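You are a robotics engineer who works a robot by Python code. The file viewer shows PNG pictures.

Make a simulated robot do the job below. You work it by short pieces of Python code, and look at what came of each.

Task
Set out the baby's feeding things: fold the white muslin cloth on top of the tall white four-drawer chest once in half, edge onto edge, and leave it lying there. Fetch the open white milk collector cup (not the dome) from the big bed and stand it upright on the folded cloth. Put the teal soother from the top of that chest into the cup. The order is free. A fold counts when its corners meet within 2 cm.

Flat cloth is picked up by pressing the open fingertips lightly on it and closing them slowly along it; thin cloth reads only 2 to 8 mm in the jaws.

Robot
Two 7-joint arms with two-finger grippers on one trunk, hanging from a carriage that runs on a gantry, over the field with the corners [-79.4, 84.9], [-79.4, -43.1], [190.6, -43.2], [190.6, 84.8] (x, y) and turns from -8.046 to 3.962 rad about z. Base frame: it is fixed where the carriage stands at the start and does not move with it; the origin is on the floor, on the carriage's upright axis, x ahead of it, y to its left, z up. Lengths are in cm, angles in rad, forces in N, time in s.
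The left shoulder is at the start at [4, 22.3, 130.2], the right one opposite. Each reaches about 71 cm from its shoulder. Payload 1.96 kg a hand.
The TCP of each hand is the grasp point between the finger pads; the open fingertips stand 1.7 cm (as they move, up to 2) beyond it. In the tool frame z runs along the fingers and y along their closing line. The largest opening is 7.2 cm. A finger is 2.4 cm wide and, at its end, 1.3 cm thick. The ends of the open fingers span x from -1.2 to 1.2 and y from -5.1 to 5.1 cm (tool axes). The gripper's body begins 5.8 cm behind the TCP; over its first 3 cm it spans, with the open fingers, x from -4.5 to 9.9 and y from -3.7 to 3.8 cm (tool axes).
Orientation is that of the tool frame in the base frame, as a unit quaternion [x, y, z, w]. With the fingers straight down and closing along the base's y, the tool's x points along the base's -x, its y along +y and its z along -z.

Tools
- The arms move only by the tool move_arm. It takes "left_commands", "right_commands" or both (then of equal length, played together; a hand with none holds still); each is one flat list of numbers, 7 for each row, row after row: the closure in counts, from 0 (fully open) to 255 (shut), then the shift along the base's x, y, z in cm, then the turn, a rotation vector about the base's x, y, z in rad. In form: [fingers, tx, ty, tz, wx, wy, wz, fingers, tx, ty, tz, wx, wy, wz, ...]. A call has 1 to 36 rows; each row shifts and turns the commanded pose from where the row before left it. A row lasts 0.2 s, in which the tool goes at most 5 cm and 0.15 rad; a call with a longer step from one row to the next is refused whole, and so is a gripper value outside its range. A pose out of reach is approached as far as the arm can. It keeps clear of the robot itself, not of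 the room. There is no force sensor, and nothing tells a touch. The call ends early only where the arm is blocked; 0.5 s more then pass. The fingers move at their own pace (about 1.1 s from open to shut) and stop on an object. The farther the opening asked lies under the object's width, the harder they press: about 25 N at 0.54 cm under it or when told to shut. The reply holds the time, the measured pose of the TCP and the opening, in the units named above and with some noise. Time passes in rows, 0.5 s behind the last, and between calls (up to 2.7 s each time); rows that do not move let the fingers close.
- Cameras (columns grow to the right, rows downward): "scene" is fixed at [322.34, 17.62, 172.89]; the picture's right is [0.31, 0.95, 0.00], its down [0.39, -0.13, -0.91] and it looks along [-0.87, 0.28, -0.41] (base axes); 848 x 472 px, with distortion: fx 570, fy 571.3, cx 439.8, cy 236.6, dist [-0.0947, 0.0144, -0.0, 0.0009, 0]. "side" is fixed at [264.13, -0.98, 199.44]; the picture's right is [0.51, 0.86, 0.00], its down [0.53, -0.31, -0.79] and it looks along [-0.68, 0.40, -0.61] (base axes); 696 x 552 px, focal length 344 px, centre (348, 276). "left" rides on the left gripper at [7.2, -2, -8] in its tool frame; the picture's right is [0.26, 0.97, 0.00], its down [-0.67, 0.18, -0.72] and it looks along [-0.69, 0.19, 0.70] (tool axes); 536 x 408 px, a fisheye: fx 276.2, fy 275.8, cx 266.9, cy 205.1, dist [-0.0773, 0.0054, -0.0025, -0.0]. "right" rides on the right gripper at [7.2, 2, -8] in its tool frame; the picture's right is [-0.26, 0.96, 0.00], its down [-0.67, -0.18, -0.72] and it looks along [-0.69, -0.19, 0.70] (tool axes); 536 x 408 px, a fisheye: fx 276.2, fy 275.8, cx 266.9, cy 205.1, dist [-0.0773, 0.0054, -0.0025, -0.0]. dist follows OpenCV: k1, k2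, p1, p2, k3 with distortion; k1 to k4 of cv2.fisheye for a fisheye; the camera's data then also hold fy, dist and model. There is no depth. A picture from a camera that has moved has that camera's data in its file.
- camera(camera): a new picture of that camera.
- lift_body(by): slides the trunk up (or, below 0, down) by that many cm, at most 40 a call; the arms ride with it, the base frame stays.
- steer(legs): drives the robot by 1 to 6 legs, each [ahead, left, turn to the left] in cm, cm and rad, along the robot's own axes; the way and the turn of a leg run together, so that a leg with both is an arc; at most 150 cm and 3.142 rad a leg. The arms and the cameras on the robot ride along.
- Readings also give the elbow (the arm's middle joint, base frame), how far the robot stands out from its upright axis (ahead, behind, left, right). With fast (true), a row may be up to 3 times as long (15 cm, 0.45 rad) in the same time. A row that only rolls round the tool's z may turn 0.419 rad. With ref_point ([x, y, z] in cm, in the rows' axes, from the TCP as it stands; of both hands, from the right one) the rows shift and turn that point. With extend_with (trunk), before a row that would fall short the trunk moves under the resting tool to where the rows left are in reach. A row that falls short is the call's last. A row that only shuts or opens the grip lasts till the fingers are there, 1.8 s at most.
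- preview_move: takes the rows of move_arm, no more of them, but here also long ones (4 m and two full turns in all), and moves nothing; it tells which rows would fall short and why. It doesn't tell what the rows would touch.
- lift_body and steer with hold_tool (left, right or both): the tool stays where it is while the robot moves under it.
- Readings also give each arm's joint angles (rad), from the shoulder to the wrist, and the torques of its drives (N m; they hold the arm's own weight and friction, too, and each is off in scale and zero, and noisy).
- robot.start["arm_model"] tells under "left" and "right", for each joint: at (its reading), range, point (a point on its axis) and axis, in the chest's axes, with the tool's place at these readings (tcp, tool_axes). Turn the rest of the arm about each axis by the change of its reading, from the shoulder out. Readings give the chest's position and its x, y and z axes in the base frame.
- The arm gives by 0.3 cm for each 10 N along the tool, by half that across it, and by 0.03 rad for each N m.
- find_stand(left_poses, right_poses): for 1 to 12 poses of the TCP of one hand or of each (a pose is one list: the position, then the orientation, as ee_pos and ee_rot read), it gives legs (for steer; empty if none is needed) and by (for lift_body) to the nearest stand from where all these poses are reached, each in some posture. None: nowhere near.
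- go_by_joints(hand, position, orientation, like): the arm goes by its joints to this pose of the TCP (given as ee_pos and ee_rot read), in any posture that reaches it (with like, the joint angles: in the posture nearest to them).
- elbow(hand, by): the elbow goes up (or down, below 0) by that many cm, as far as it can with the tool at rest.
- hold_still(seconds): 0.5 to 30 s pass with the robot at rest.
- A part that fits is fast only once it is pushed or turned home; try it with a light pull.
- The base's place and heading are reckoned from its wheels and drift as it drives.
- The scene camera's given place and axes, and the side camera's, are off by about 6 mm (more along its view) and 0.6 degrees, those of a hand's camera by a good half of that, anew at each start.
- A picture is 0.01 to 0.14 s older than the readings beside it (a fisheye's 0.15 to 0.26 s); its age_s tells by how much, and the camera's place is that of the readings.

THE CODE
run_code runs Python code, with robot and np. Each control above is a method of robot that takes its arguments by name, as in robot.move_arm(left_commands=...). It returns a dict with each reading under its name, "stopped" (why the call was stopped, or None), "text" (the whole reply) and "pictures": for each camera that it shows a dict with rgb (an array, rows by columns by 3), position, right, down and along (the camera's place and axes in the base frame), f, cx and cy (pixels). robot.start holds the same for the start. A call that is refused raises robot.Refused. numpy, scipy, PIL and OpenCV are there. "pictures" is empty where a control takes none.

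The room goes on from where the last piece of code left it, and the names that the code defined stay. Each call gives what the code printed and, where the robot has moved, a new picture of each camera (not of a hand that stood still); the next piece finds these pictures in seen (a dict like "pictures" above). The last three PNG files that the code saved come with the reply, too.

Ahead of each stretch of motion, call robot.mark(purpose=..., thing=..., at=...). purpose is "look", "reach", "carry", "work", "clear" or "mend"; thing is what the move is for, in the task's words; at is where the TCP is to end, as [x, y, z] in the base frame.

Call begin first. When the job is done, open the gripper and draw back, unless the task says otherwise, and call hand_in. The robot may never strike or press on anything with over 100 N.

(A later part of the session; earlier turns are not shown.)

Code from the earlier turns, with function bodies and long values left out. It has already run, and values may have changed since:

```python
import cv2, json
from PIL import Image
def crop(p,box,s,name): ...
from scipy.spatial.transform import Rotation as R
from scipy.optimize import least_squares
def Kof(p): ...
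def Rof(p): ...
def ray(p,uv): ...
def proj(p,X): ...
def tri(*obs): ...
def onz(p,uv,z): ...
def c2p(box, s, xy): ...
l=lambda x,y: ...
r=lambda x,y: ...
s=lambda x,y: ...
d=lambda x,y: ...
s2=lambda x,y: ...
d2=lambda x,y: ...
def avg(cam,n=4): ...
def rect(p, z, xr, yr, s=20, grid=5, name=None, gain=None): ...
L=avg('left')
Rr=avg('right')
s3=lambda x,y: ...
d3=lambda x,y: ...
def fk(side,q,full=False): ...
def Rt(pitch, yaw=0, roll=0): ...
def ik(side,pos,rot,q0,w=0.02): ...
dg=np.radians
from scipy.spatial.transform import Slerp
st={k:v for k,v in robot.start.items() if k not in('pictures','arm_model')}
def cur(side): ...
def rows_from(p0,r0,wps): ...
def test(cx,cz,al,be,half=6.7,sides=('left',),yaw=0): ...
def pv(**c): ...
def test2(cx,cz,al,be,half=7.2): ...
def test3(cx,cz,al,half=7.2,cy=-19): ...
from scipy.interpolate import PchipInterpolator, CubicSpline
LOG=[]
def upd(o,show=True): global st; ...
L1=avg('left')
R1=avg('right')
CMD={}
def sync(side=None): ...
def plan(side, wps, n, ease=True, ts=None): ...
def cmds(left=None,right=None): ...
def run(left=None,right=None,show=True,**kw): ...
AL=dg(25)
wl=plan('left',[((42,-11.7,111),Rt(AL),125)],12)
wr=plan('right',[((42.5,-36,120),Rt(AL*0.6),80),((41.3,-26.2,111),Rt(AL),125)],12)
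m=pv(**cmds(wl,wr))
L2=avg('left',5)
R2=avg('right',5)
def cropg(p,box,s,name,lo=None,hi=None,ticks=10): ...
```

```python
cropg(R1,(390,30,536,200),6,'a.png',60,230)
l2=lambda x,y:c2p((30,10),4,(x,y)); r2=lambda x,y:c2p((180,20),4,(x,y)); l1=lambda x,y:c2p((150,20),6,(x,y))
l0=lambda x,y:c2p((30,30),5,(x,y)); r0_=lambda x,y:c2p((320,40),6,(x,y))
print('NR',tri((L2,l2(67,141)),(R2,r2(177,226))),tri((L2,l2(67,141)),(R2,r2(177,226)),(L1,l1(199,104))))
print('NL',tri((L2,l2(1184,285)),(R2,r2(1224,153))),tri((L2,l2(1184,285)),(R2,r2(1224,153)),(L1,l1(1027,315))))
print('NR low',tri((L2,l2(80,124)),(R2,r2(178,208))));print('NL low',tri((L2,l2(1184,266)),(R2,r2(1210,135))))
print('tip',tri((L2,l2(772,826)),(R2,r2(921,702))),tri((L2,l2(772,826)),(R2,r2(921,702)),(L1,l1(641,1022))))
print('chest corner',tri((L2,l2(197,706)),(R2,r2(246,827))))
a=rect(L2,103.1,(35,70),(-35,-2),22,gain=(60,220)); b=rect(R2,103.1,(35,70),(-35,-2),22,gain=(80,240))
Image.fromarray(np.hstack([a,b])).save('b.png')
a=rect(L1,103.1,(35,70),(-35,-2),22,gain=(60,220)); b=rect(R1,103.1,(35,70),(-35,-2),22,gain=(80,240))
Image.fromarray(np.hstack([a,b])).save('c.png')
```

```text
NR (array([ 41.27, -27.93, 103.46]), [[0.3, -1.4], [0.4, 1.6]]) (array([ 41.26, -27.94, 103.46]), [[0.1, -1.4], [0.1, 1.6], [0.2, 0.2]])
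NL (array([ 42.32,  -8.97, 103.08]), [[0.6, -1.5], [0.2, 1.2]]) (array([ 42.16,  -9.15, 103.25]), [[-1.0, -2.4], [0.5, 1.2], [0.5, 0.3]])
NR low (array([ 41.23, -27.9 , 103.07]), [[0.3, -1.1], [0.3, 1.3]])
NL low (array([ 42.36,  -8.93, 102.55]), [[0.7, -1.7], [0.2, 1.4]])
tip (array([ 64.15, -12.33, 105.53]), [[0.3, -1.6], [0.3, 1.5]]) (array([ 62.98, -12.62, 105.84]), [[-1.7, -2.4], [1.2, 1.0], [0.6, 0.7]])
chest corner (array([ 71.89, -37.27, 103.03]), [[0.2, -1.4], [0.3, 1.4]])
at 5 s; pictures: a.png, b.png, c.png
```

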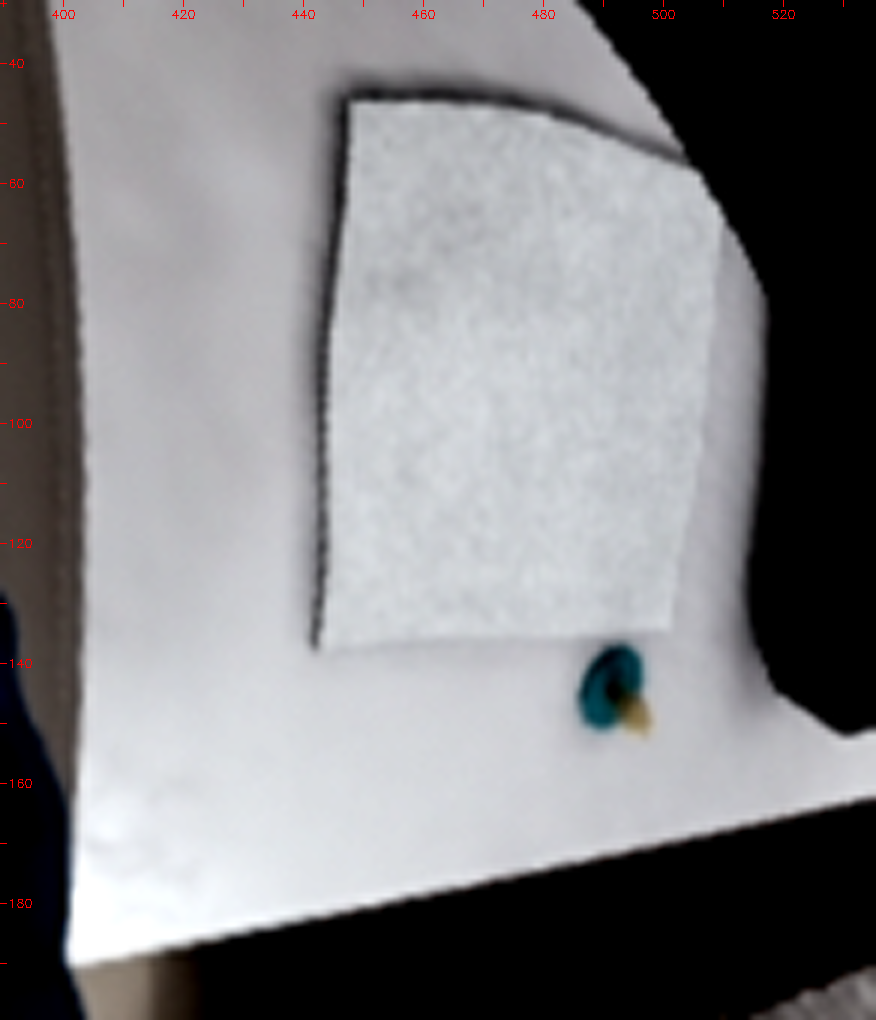

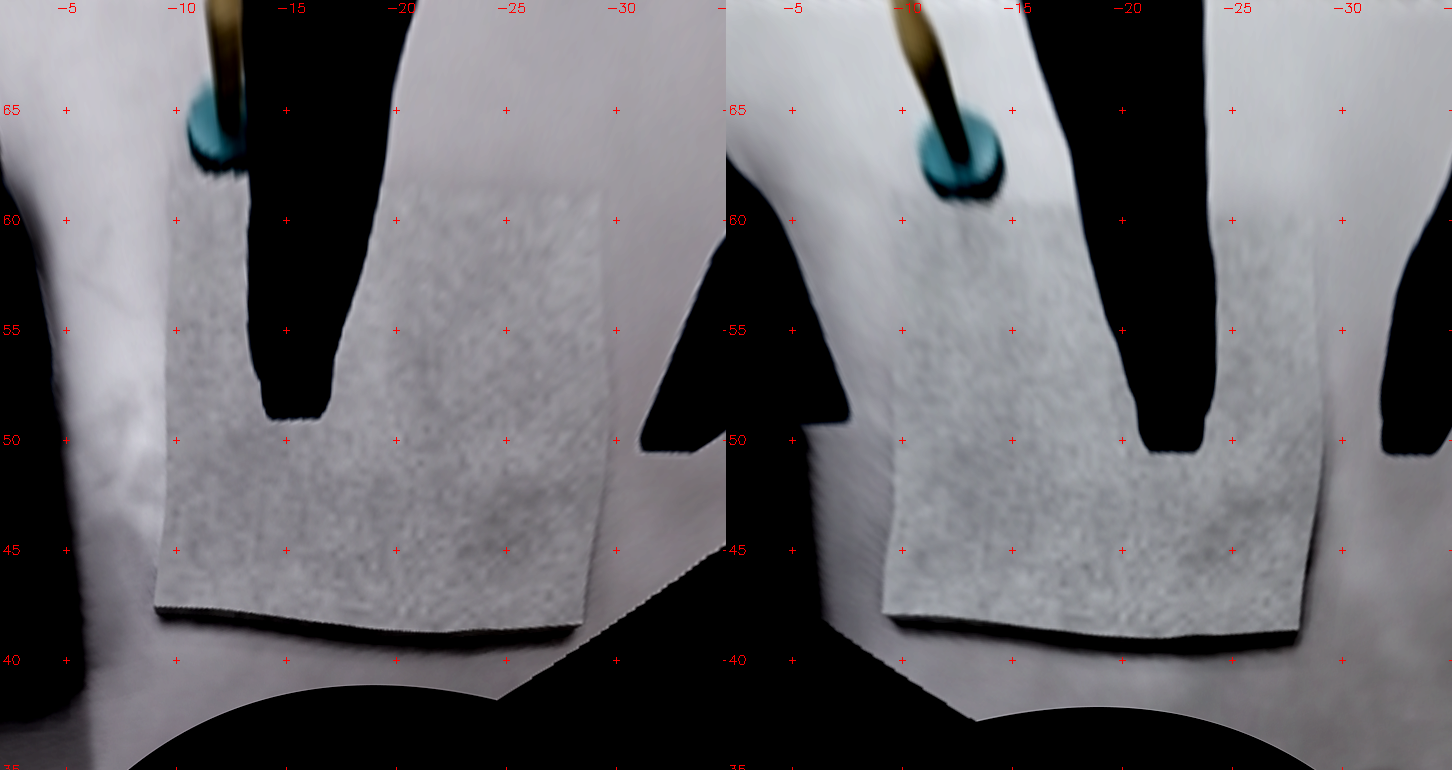

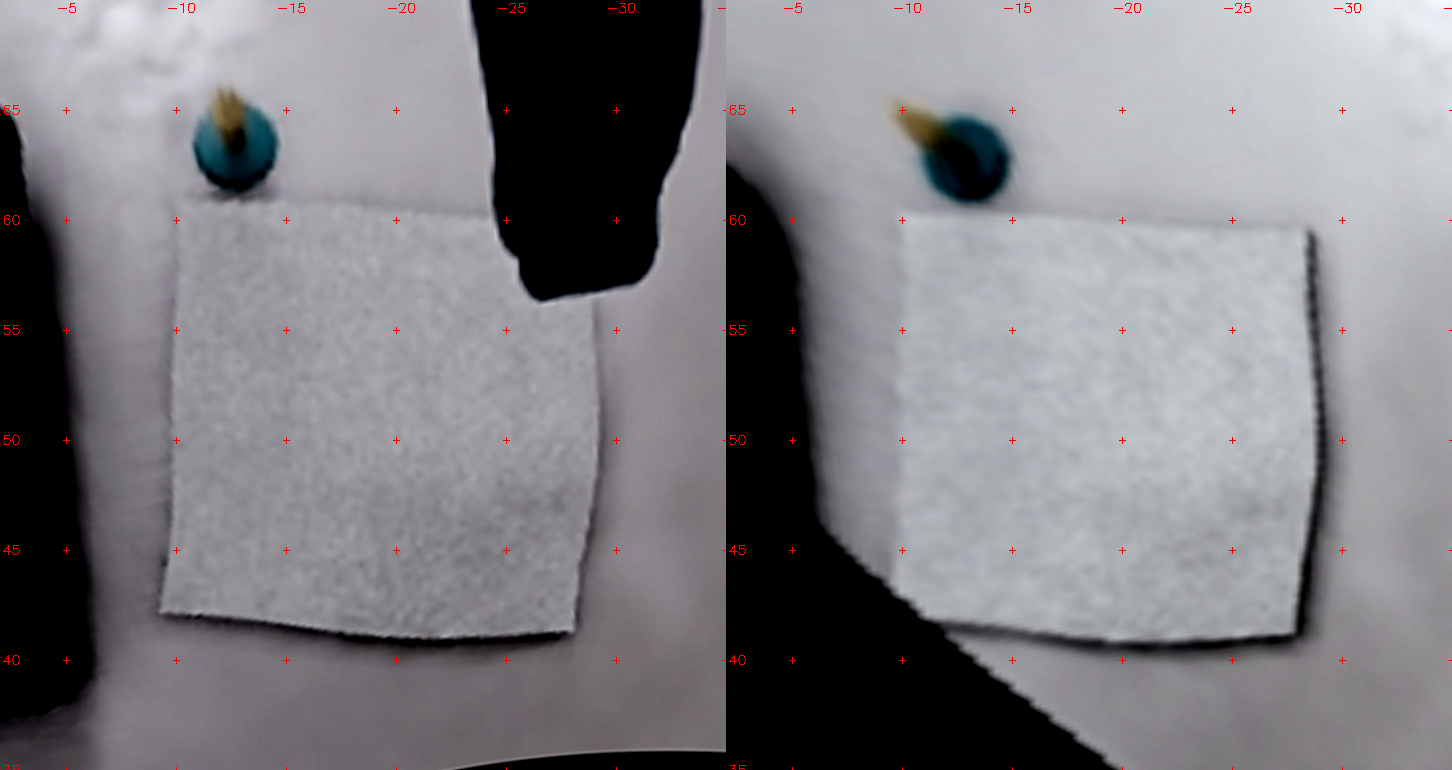

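```python
r1=lambda x,y:c2p((390,30),6,(x,y))
VW={'L0':(L,'left',0),'R0':(Rr,'right',0),'L1':(L1,'left',1),'R1':(R1,'right',1),'L2':(L2,'left',1),'R2':(R2,'right',1)}
OB={'NR':{'L0':l0(206,155),'R0':r0_(143,210),'L1':l1(199,104),'R1':r1(349,101),'L2':l2(67,141),'R2':r2(177,226)},
'NL':{'L0':l0(716,191),'R0':r0_(756,193),'L1':l1(1027,315),'L2':l2(1184,285),'R2':r2(1224,153)},
'FR':{'L0':l0(228,610),'R0':r0_(194,782),'R1':r1(321,648),'L2':l2(274,612)},
'FL':{'R0':r0_(706,713),'L1':l1(762,918),'R1':r1(670,628)},
'CC':{'L0':l0(147,798),'R1':r1(66,966),'L2':l2(197,706),'R2':r2(246,827)},
'tip':{'R0':r0_(660,824),'L1':l1(641,1026),'R1':r1(645,728),'L2':l2(772,824),'R2':r2(921,699)}}
def corr(p,e,sh=np.zeros(3)):
    q=dict(p); M=Rof(p); q['position']=p['position']+M@e[:3]+sh; M2=M@R.from_rotvec(e[3:]).as_matrix()
    q['right'],q['down'],q['along']=M2.T; return q
names=list(OB); X0=np.array([tri(*[(VW[v][0],uv) for v,uv in OB[n].items()])[0] for n in names])
def res(x):
    E={'left':x[:6],'right':x[6:12]}; sh=np.r_[x[12:14],0]; X=x[14:].reshape(-1,3); out=[]
    V={k:corr(p,E[sd],sh*(1-s_)) for k,(p,sd,s_) in VW.items()}
    for i,n in enumerate(names):
        for v,uv in OB[n].items(): out+=list((proj(V[v],X[i])-np.array(uv))/(0.6 if n in('NR','NL','CC') else 1.0))
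    for e in E.values(): out+=list(e[:3]/0.25)+list(e[3:]/dg(0.3))
    out+=list(x[12:14]/0.3)
    out+=[(X[0,2]-X[i,2])/0.08 for i in (1,2,3)]+[(X[0,2]-0.35-X[4,2])/0.15]
    return np.array(out)
so=least_squares(res,np.r_[np.zeros(14),X0.ravel()])
print(so.cost,len(so.fun)); print(so.x[:14].round(4))
cov=np.linalg.inv(so.jac.T@so.jac); sd_=np.sqrt(np.diag(cov))[14:].reshape(-1,3)
for n,X,e in zip(names,so.x[14:].reshape(-1,3),sd_): print(n,X.round(2),e.round(2))
ECAM={'left':so.x[:6].copy(),'right':so.x[6:12].copy()}
# fingertip corners in the tool frame, assuming x=+1.2
for sd,p,f,pts in (('left',L2,l2,[(635,495),(770,508),(1215,618),(1315,635)]),('right',R2,r2,[(542,452),(670,432),(45,567),(160,545)])):
    q=corr(p,ECAM[sd]); T,Rm=CMD[sd][0],CMD[sd][1]; T=cur(sd)[0]
    for uv in pts:
        o_=Rm.inv().apply(q['position']-T); v=Rm.inv().apply(ray(q,f(*uv)))
        print(sd,(o_+v*(1.95-o_[2])/v[2]).round(2))
```

```text
9.57218826213083 72
[-0.0816 -0.1546 -0.0556  0.0002  0.0041  0.003   0.1068  0.054  -0.1411
 -0.0025  0.0034  0.0015 -0.0128  0.1048]
NR [ 41.14 -27.76 103.53] [0.16 0.19 0.14]
NL [ 41.88  -9.22 103.52] [0.16 0.19 0.14]
FR [ 59.4  -28.24 103.54] [0.21 0.22 0.15]
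FL [ 60.15  -9.95 103.54] [0.23 0.25 0.16]
CC [ 71.56 -36.92 103.14] [0.21 0.24 0.16]
tip [ 62.72 -12.52 105.86] [0.24 0.21 0.17]
left [ 0.79 -3.76  1.95]
left [ 0.93 -2.29  1.95]
left [0.82 2.84 1.95]
left [0.96 4.13 1.95]
right [1.03 2.61 1.95]
right [0.98 4.05 1.95]
right [ 1.08 -3.22  1.95]
right [ 0.96 -1.78  1.95]
at 5 s; pictures: none, as the robot has not moved
```

```python
for inn in (0.5,0.8,1.2):
    wl=[(143,np.array([42.7,-12.37,106.2]),Rt(AL)),(143,np.array([42.7,-12.37,105.4]),Rt(AL)),(255,np.array([42.7,-12.37-inn,105.4]),Rt(AL)),(255,np.array([45,-12.37-inn,110]),Rt(0.1)),(255,np.array([50,-12.37-inn,112]),Rt(-0.2))]
    wr=[(125,np.array([42,-25.38,106.2]),Rt(AL)),(125,np.array([42,-25.38,105.4]),Rt(AL)),(255,np.array([42,-25.38+inn,105.4]),Rt(AL)),(255,np.array([44.3,-25.38+inn,110]),Rt(0.1)),(255,np.array([49.3,-25.38+inn,112]),Rt(-0.2))]
    print(inn,pv(**cmds(wl,wr)))
```

```text
0.5 every row is in reach
0.8 every row is in reach
1.2 every row is in reach
at 5 s; pictures: scene, side
```

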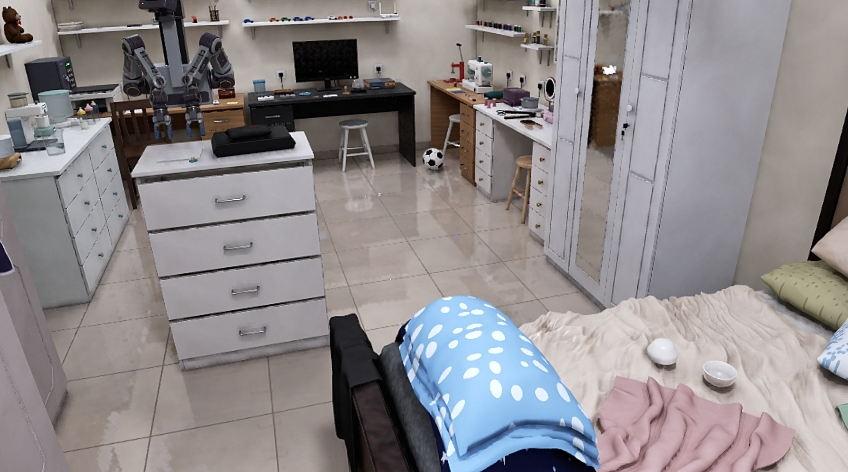

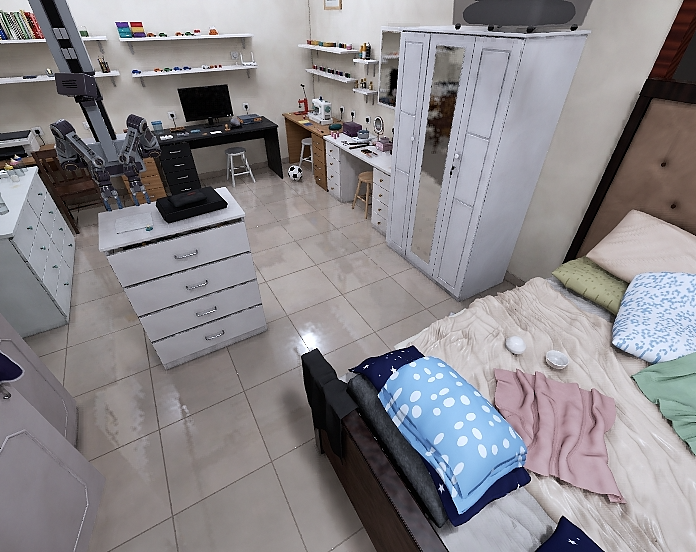

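```python
robot.mark(purpose='reach',thing='white muslin cloth',at=[42,-25.4,105.4])
wl=plan('left',[((42.7,-12.37,106.15),Rt(AL),141)],6); wr=plan('right',[((42,-25.38,106.15),Rt(AL),125)],6)
wl=[(141,p,r_) for g,p,r_ in wl]
run(wl,wr)
def cam(sd,n=3): return corr(avg(sd,n),ECAM[sd])
L3=cam('left');R3=cam('right')
cropg(L3,(60,60,410,260),4,'a.png',10,200); cropg(R3,(150,60,500,260),4,'b.png',10,220)
```

```text
t 7.3 stopped None chest [3.98, -19.03, 130.29]
left [ 42.73 -12.49 106.07] err [ 0.03 -0.12 -0.08] [0.002 0.001 0.   ] w 3.21 
  q [2.299, -0.154, 0.621, 2.021, 0.553, 0.093, 0.401] 
  tq [10.1, 2.17, 0.95, -1.72, 0.23, 0.36, 0.17]
right [ 42.01 -25.64 106.27] err [ 0.01 -0.26  0.12] [ 0.003  0.001 -0.003] w 3.6 
  q [2.337, -0.194, 0.607, 2.053, 0.51, 0.096, 0.452] 
  tq [9.95, 3.93, 2.18, -2.44, 0.35, 0.37, 0.1]
["left joints allow a turn about the tool's z of: [1.396, -2.793]", "right joints allow a turn about the tool's z of: [2.793, -1.222]"]
at 7 s; pictures: scene, right, left, side, a.png, b.png
```

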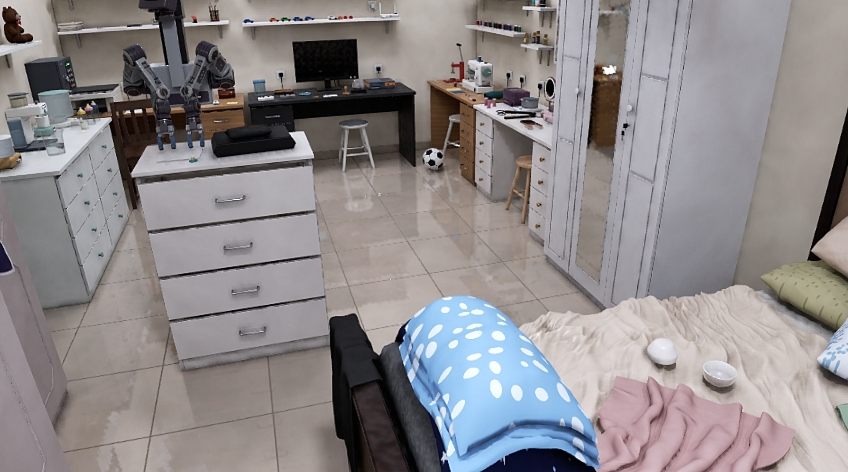

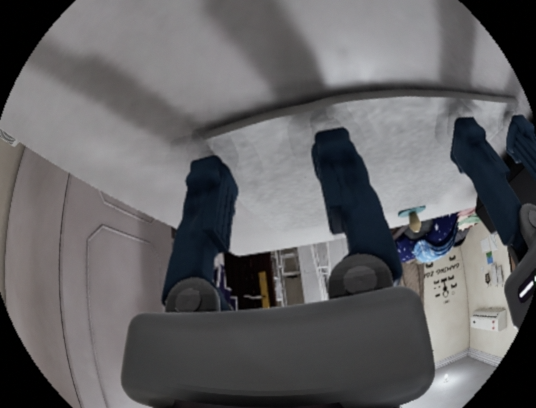

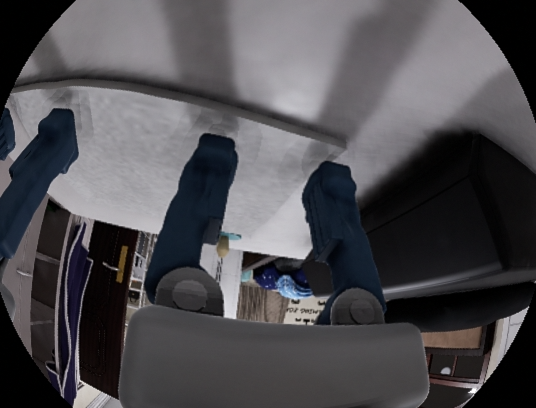

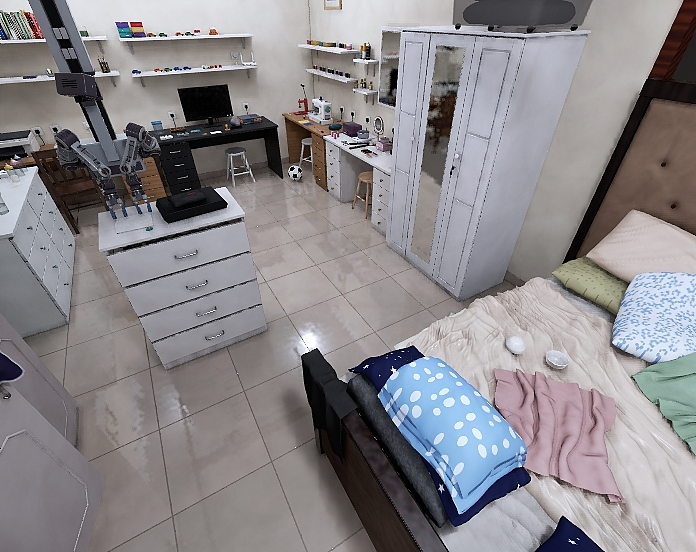

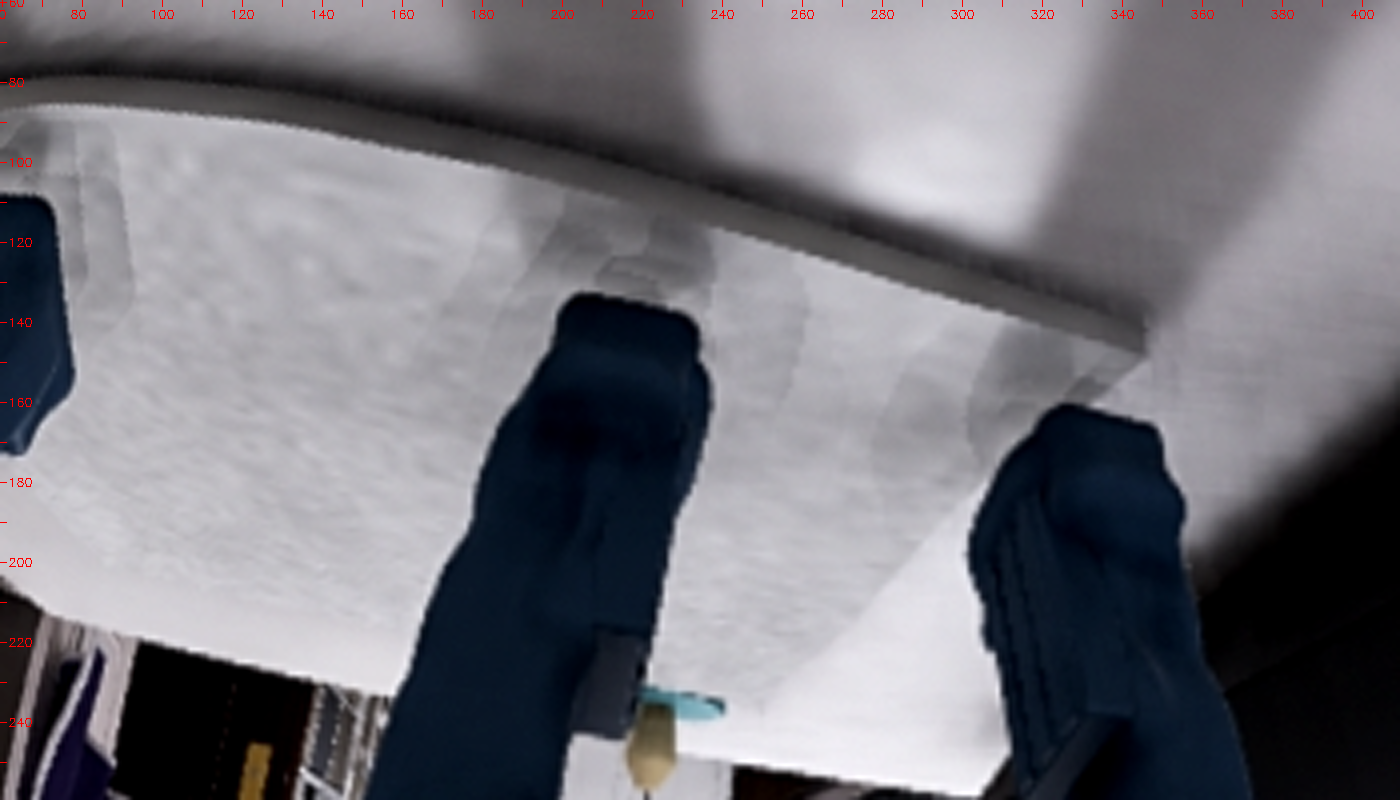

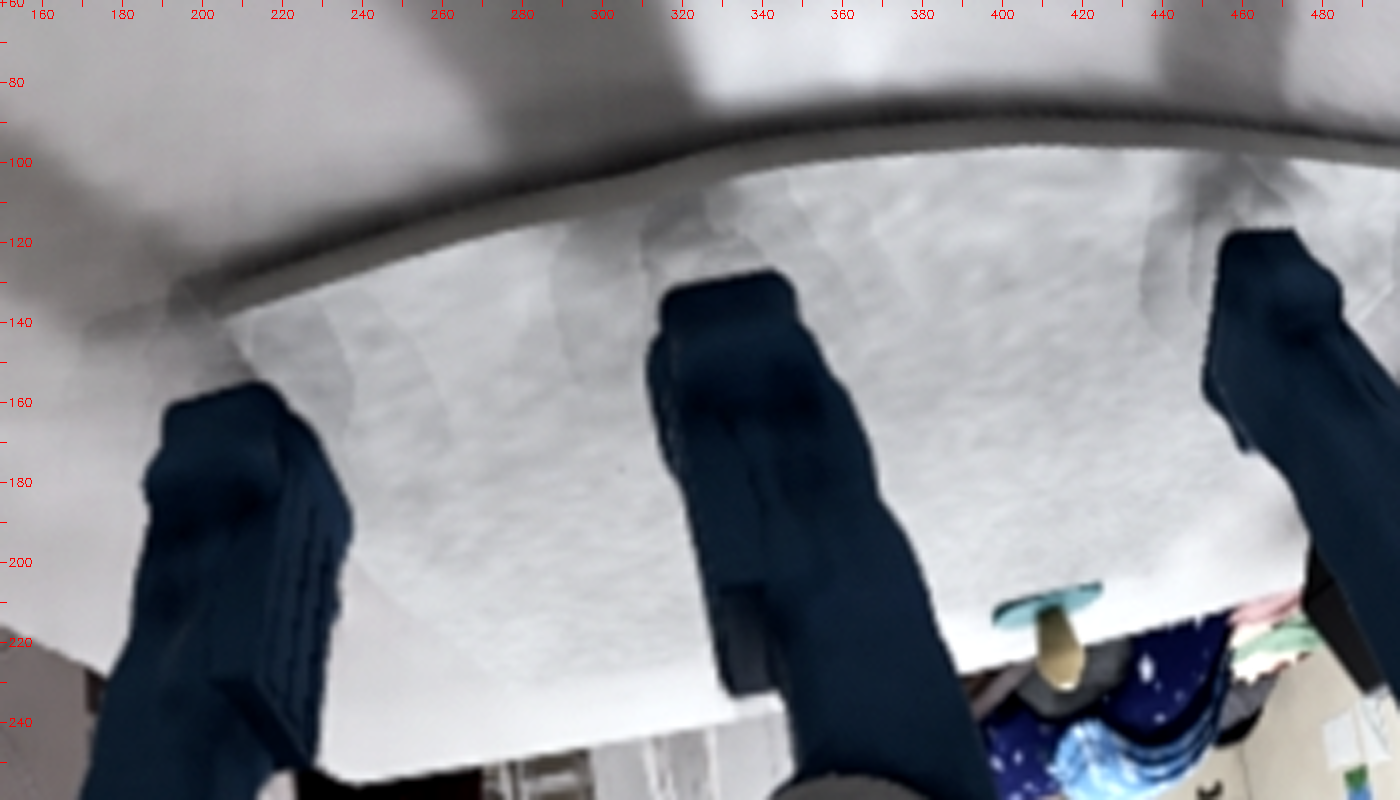

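```python
l3=lambda x,y:c2p((60,60),4,(x,y)); r3=lambda x,y:c2p((150,60),4,(x,y))
print('left inner tip a',tri((L3,l3(566,296)),(R3,r3(1222,232))))
print('left inner tip b',tri((L3,l3(696,317)),(R3,r3(1297,230))))
print('right inner tip b',tri((L3,l3(52,198)),(R3,r3(790,270))))
print('NL',tri((L3,l3(1147,355)),(corr(L2,ECAM['left']),l2(1184,285)),(corr(R2,ECAM['right']),r2(1224,153))), onz(L3,l3(1147,355),103.52))
print('NR',tri((R3,r3(222,322)),(corr(L2,ECAM['left']),l2(67,141)),(corr(R2,ECAM['right']),r2(177,226))), onz(R3,r3(222,322),103.52))
print('left side edge',onz(L3,[l3(1085,400),l3(970,498),l3(850,620)],103.52).round(2))
print('right side edge',onz(R3,[r3(255,378),r3(355,565),r3(440,630)],103.52).round(2))
print('near edge',onz(L3,[l3(640,205),l3(1000,315)],103.52).round(2),onz(R3,[r3(300,298),r3(700,186)],103.52).round(2))
for sd,q,f,pts in (('left',L3,l3,[(566,296),(696,317),(1050,404),(1158,424)]),('right',R3,r3,[(665,290),(790,270),(168,405),(270,381)])):
    T,Rm=cur(sd)
    for uv in pts:
        o_=Rm.inv().apply(q['position']-T); v=Rm.inv().apply(ray(q,f(*uv))); t=(o_+v*(1.95-o_[2])/v[2])
        print(sd,t.round(2),(T+Rm.apply(t)).round(2))
```

```text
left inner tip a (array([ 42.3 , -15.5 , 104.01]), [[0.2, -1.0], [0.2, 0.8]])
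left inner tip b (array([ 42.25, -14.13, 104.05]), [[-0.0, 0.0], [-0.0, -0.0]])
right inner tip b (array([ 41.38, -21.62, 104.26]), [[-0.1, 0.6], [-0.1, -0.7]])
NL (array([ 41.9 ,  -9.17, 103.44]), [[-0.0, 1.4], [0.4, -0.5], [-0.4, -0.3]]) [ 41.69404068  -9.28884684 103.52      ]
NR (array([ 41.14, -27.72, 103.52]), [[-1.2, 1.0], [0.3, -0.1], [0.6, -0.5]]) [ 41.09418876 -27.63574705 103.52      ]
left side edge [[ 42.92  -9.47 103.52]
 [ 46.16  -9.72 103.52]
 [ 52.43  -9.81 103.52]]
right side edge [[ 42.36 -27.79 103.52]
 [ 48.75 -28.74 103.52]
 [ 53.14 -28.42 103.52]]
near edge [[ 41.25 -14.93 103.52]
 [ 41.72 -11.05 103.52]] [[ 41.06 -26.7  103.52]
 [ 40.72 -22.35 103.52]]
left [ 1.04 -3.05  1.95] [ 42.61 -15.53 103.86]
left [ 1.08 -1.64  1.95] [ 42.57 -14.12 103.84]
left [1.01 2.43 1.95] [ 42.64 -10.06 103.88]
left [1.13 3.79 1.95] [ 42.53  -8.7  103.83]
right [1.19 2.71 1.95] [ 41.76 -22.92 104.01]
right [1.16 4.09 1.95] [ 41.79 -21.54 104.02]
right [ 1.21 -3.    1.95] [ 41.72 -28.63 103.98]
right [ 1.16 -1.72  1.95] [ 41.77 -27.36 104.01]
at 7 s; pictures: none, as the robot has not moved
```

```python
def force(sd,a,b):
    q=np.array(b[sd+'_joint angles']); T,A,pts,axs=fk(sd,q,True)
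    J=np.cross(axs,(T-pts))/100
    dt=np.array(b[sd+'_joint torques'])-np.array(a[sd+'_joint torques'])
    w=np.array([1,1,1.5,1.5,5,5,5.]); F=np.linalg.lstsq(J*w[:,None],-dt*w,rcond=None)[0]
    return F.round(1),dt.round(2)
free=dict(st)
robot.mark(purpose='reach',thing='white muslin cloth',at=[42.45,-25.15,105.3])
wl=plan('left',[((42.95,-12.37,105.9),Rt(AL),141),((42.95,-12.37,105.47),Rt(AL),141)],4); wr=plan('right',[((42.45,-25.13,105.8),Rt(AL),125),((42.45,-25.13,105.3),Rt(AL),125)],4)
run(wl,wr)
for sd in ('left','right'): print(force(sd,free,st))
L4=cam('left');R4=cam('right')
cropg(L4,(60,60,410,260),4,'a.png',10,200); cropg(R4,(150,60,500,260),4,'b.png',10,220)
```

```text
t 8.5 stopped None chest [3.98, -19.03, 130.29]
left [ 43.03 -12.51 105.44] err [ 0.08 -0.14 -0.03] [0.003 0.001 0.003] w 3.21 
  q [2.274, -0.164, 0.611, 2.002, 0.55, 0.101, 0.396] 
  tq [10.07, 1.77, 1.17, -1.61, 0.21, 0.42, 0.23]
right [ 42.56 -25.29 105.42] err [ 0.11 -0.16  0.12] [ 0.005  0.001 -0.003] w 3.6 
  q [2.302, -0.209, 0.593, 2.018, 0.506, 0.101, 0.443] 
  tq [9.16, 3.02, 1.89, -2.49, 0.28, 0.37, 0.13]
["left joints allow a turn about the tool's z of: [1.396, -2.793]", "right joints allow a turn about the tool's z of: [2.793, -1.047]"]
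(array([ 0. ,  0.2, -0.1]), array([-0.03, -0.4 ,  0.22,  0.11, -0.02,  0.06,  0.06]))
(array([-1.7, -0.3,  3.9]), array([-0.79, -0.91, -0.29, -0.05, -0.07,  0.  ,  0.03]))
at 8 s; pictures: scene, right, left, side, a.png, b.png
```

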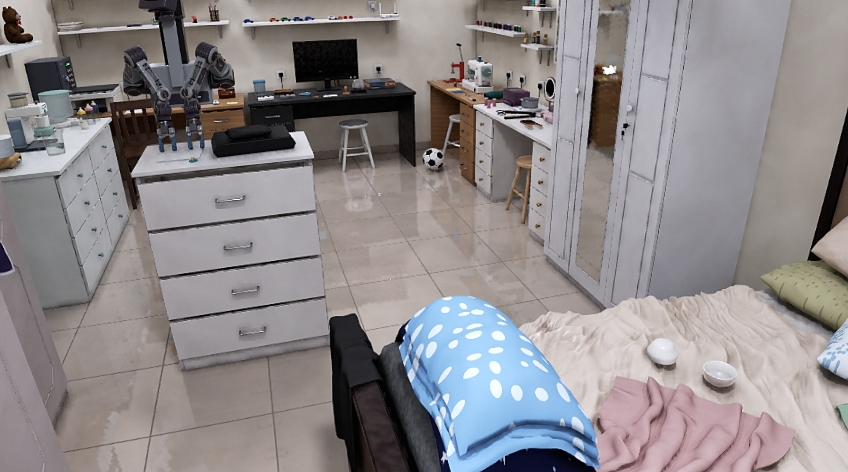

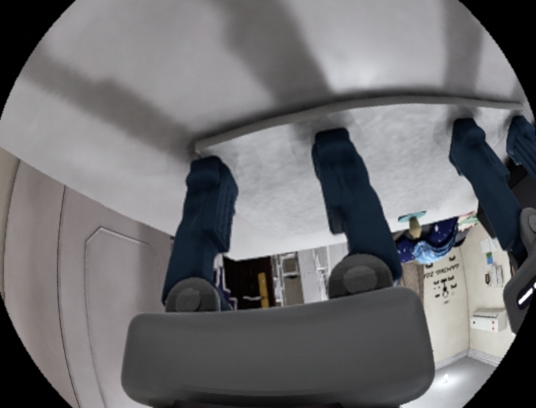

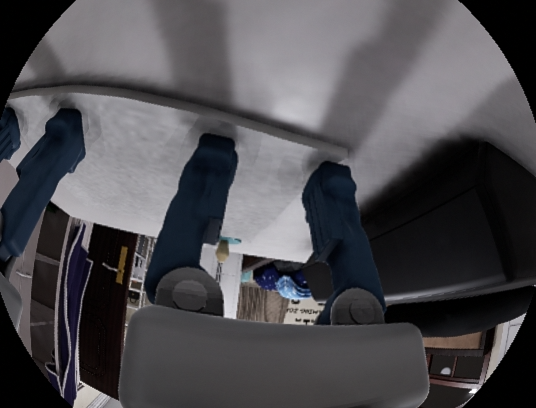

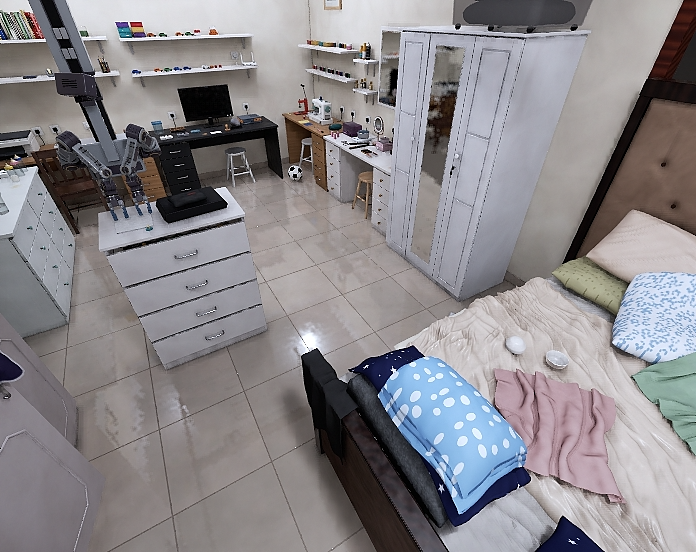

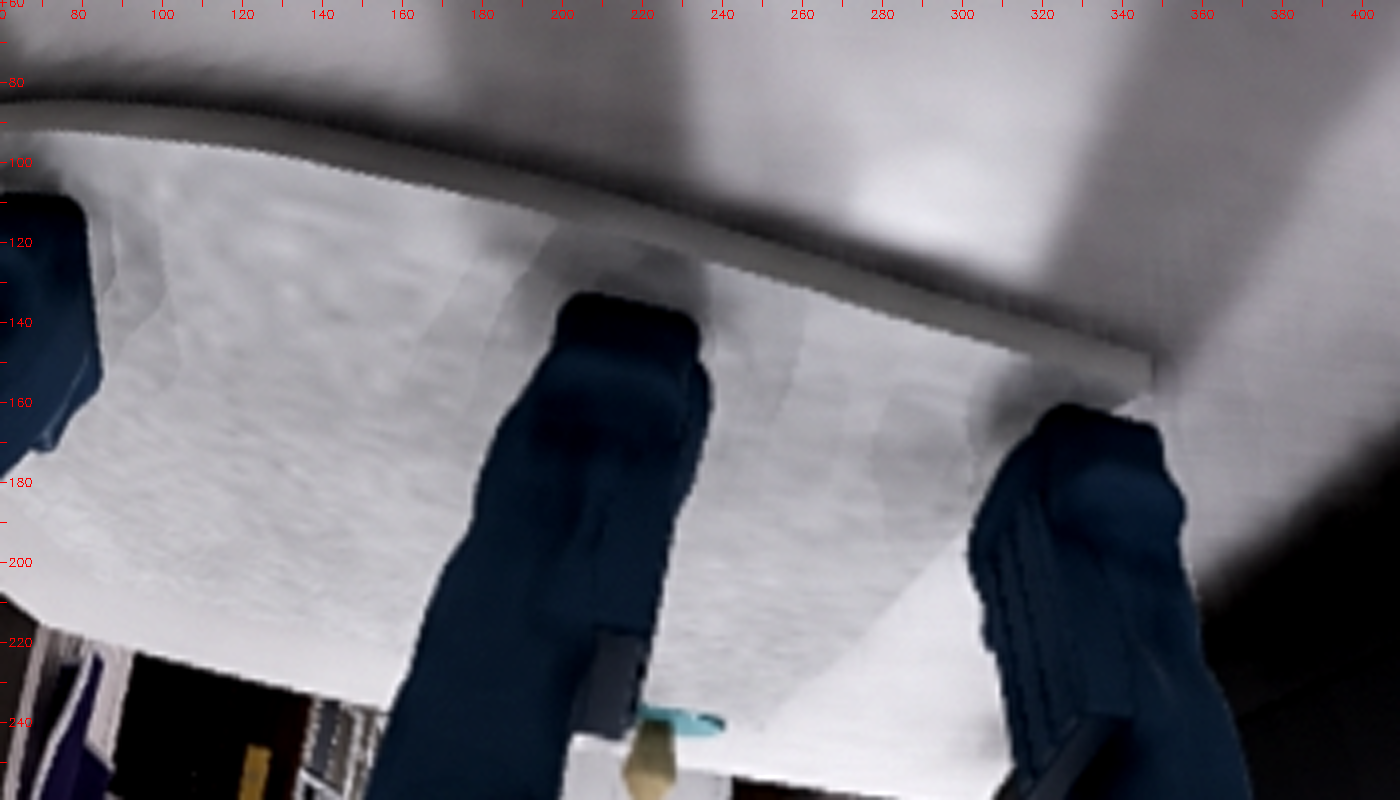

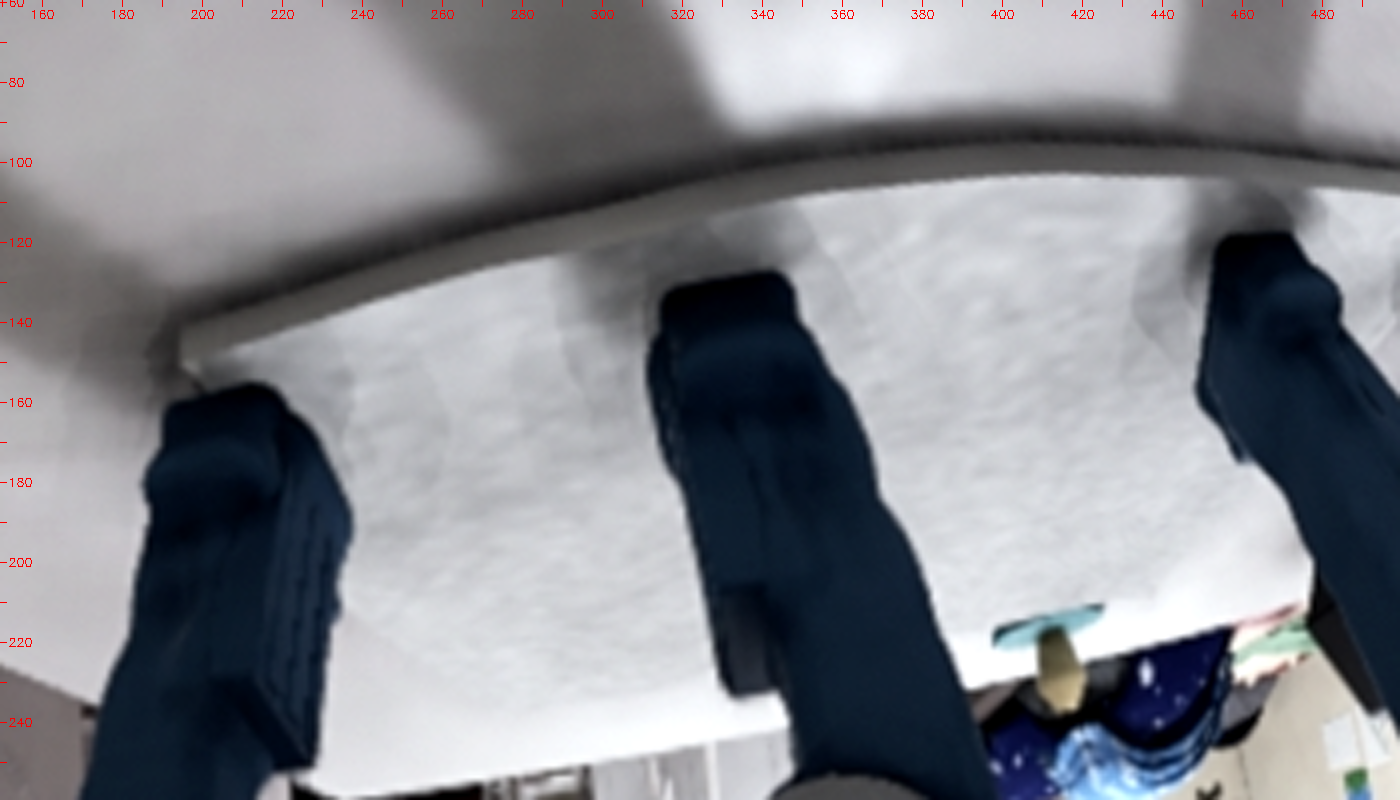

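```python
robot.mark(purpose='work',thing='white muslin cloth',at=[42.45,-24.2,105.1])
zl,zr=105.22,105.1
wl=[(141,np.array([42.95,-12.37,zl]),Rt(AL))]*2; wr=[(125,np.array([42.45,-25.13,zr]),Rt(AL))]*2
gl=[141]+list(np.linspace(141,255,9)[1:].round()); gr=list(np.linspace(125,255,10)[1:].round())
for i in range(9):
    f=min(1,(i+1)/8)
    wl.append((gl[i],np.array([42.95,-12.37-0.9*max(0,min(1,i/7)),zl]),Rt(AL))); wr.append((gr[i],np.array([42.45,-25.13+0.95*f,zr]),Rt(AL)))
wl+=[wl[-1]]*2; wr+=[wr[-1]]*2
run(wl,wr)
for sd in ('left','right'): print(force(sd,free,st))
L5=cam('left');R5=cam('right')
cropg(L5,(60,60,410,260),4,'a.png',10,200); cropg(R5,(150,60,500,260),4,'b.png',10,220)
```

```text
t 16.3 stopped None chest [3.95, -19.13, 130.14]
left [ 43.03 -13.45 105.21] err [ 0.08 -0.18 -0.01] [-0.004  0.003 -0.001] w 0.35 
  q [2.265, -0.185, 0.625, 1.981, 0.557, 0.094, 0.412] 
  tq [9.4, 2.38, 0.77, -1.03, 0.25, 0.14, 0.16]
right [ 42.57 -24.36 105.14] err [ 0.12 -0.18  0.04] [ 0.002  0.003 -0.002] w 0.48 
  q [2.272, -0.209, 0.634, 1.984, 0.555, 0.087, 0.443] 
  tq [9.61, 3.23, 2.42, -2.29, 0.05, 0.17, 0.08]
["left joints allow a turn about the tool's z of: [1.222, -2.793]", "right joints allow a turn about the tool's z of: [2.793, -1.047]"]
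(array([ 0.9, -0.6,  1.1]), array([-0.7 ,  0.21, -0.18,  0.69,  0.02, -0.22, -0.01]))
(array([ 0.9, -0.7,  1. ]), array([-0.34, -0.7 ,  0.24,  0.15, -0.3 , -0.2 , -0.02]))
at 17 s; pictures: scene, right, left, side, a.png, b.png
```

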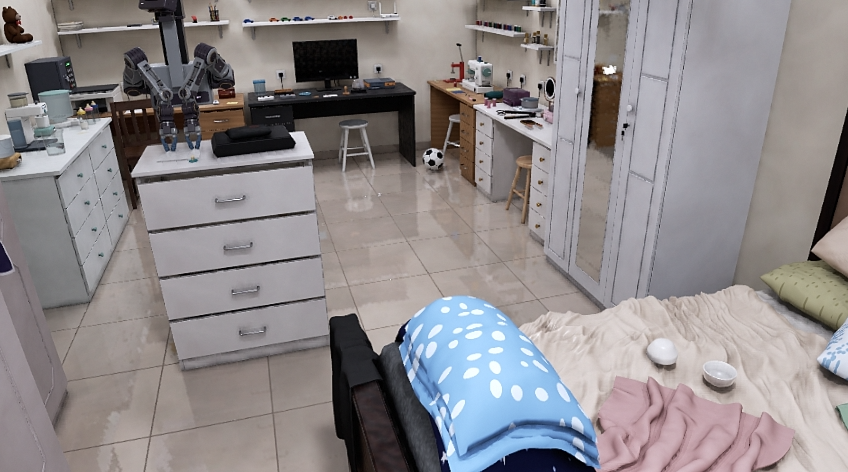

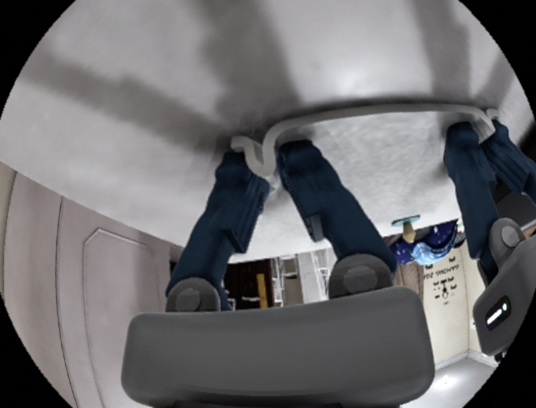

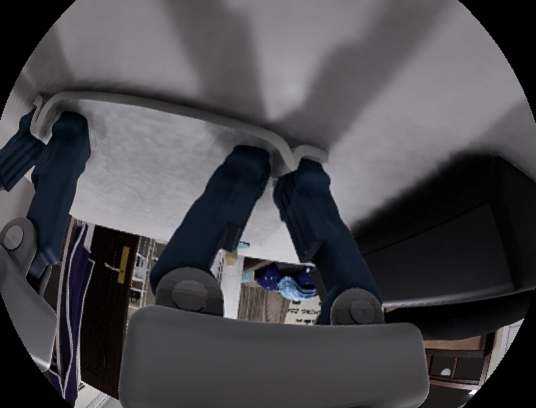

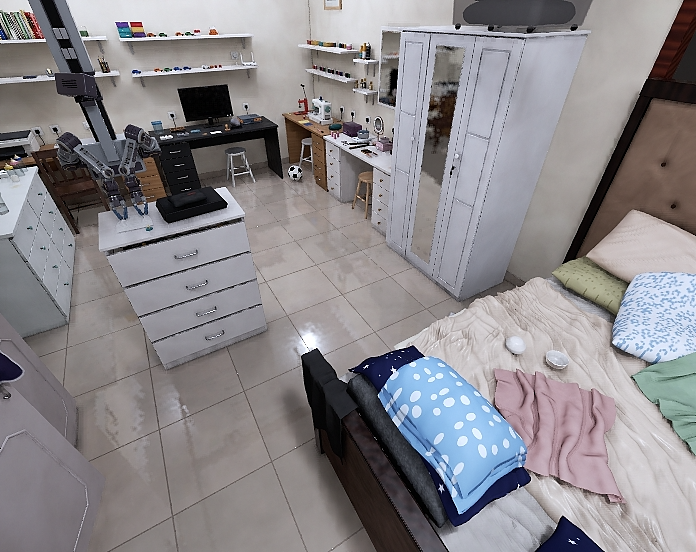

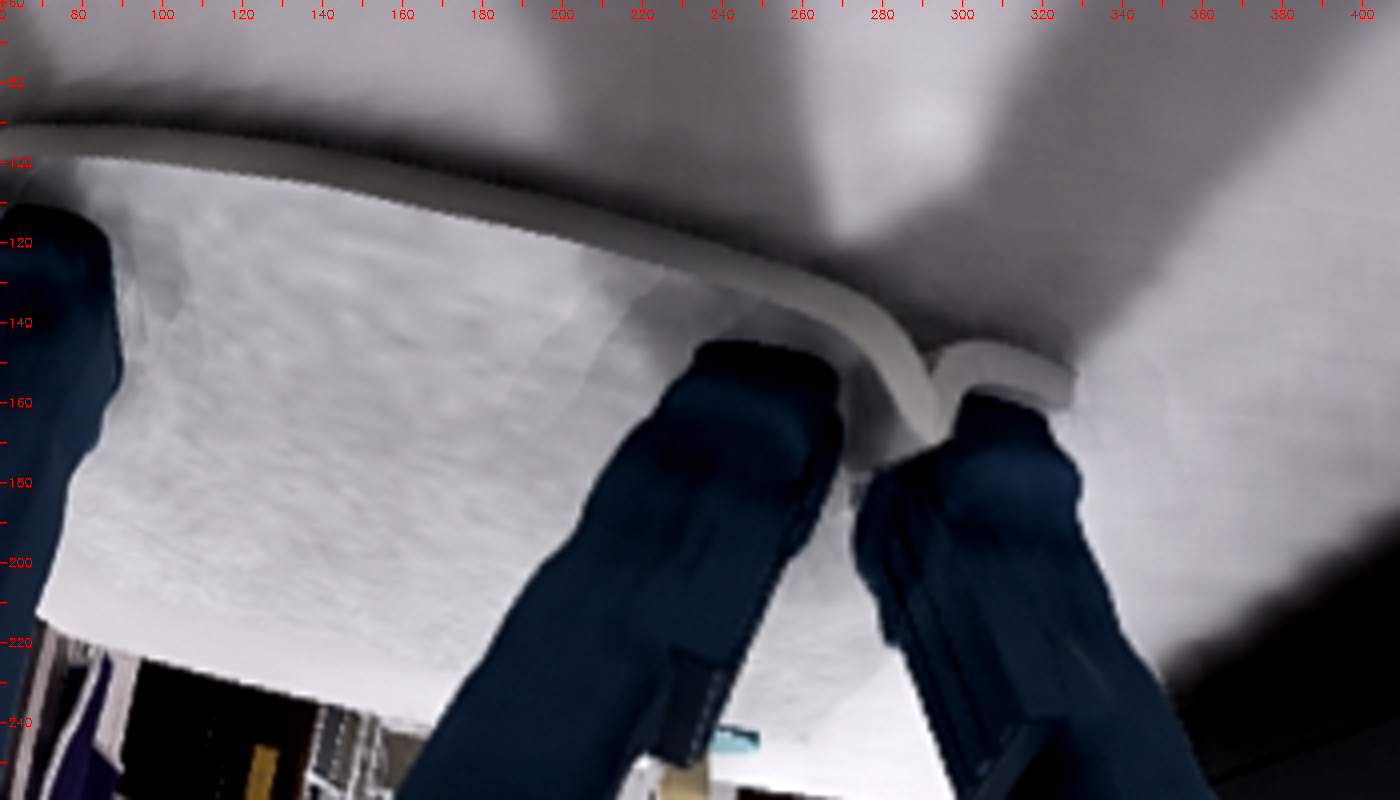

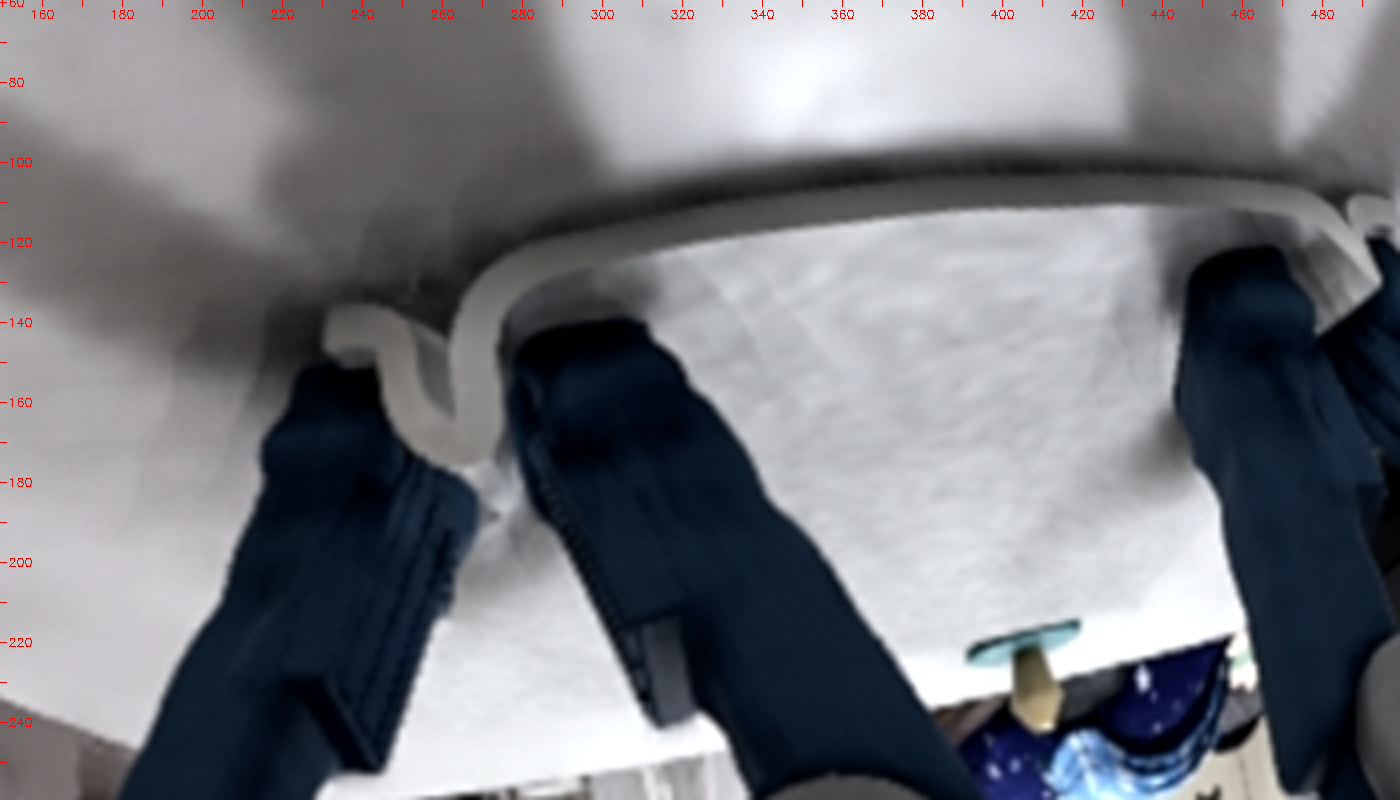

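```python
def Qpose(xq,zq,pitch,y):
    Rm=Rt(dg(pitch)); return (np.array([xq,y,zq])-Rm.apply([-0.37,0,2.27]),Rm,255)
arc=[(44.5,104.6,21,0),(45.3,106.4,12,-0.05),(47.1,108.2,-2,-0.15),(49.8,108.9,-17,-0.3)]
wl=plan('left',[Qpose(x,z,p,-13.33+dy) for x,z,p,dy in arc],12); wr=plan('right',[Qpose(x-0.55,z-0.1,p,-24.12+dy) for x,z,p,dy in arc],12)
m=pv(**cmds(wl,wr)); print(m)
if m.startswith('every'):
    robot.mark(purpose='work',thing='white muslin cloth',at=list(wr[-1][1].round(1)))
    run(wl,wr)
    L6=cam('left');R6=cam('right');S6=avg('scene',3);D6=avg('side',3)
    cropg(S6,(130,100,240,180),9,'a.png'); cropg(D6,(90,175,180,245),10,'b.png')
```

```text
every row is in reach
t 20.4 stopped None chest [3.92, -19.12, 130.14]
left [ 50.12 -13.81 111.24] err [ 0.01 -0.18  0.06] [ 0.002  0.002 -0.002] w 0.35 
  q [1.981, -0.283, 0.347, 0.871, 0.438, -1.358, 0.005] 
  tq [13.67, 1.37, -0.17, -4.11, -0.07, -0.33, 0.19]
right [ 49.49 -24.59 111.05] err [-0.07 -0.17 -0.03] [ 0.001 -0.002 -0.004] w 0.48 
  q [2.012, -0.262, 0.375, 0.944, 0.436, -1.316, 0.019] 
  tq [14.32, 2.43, 1.24, -4.82, 0.04, -0.28, 0.06]
["left joints allow a turn about the tool's z of: [4.363, -3.491]", "right joints allow a turn about the tool's z of: [1.396, -4.363]"]
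at 27 s; pictures: scene, right, left, side, a.png, b.png
```

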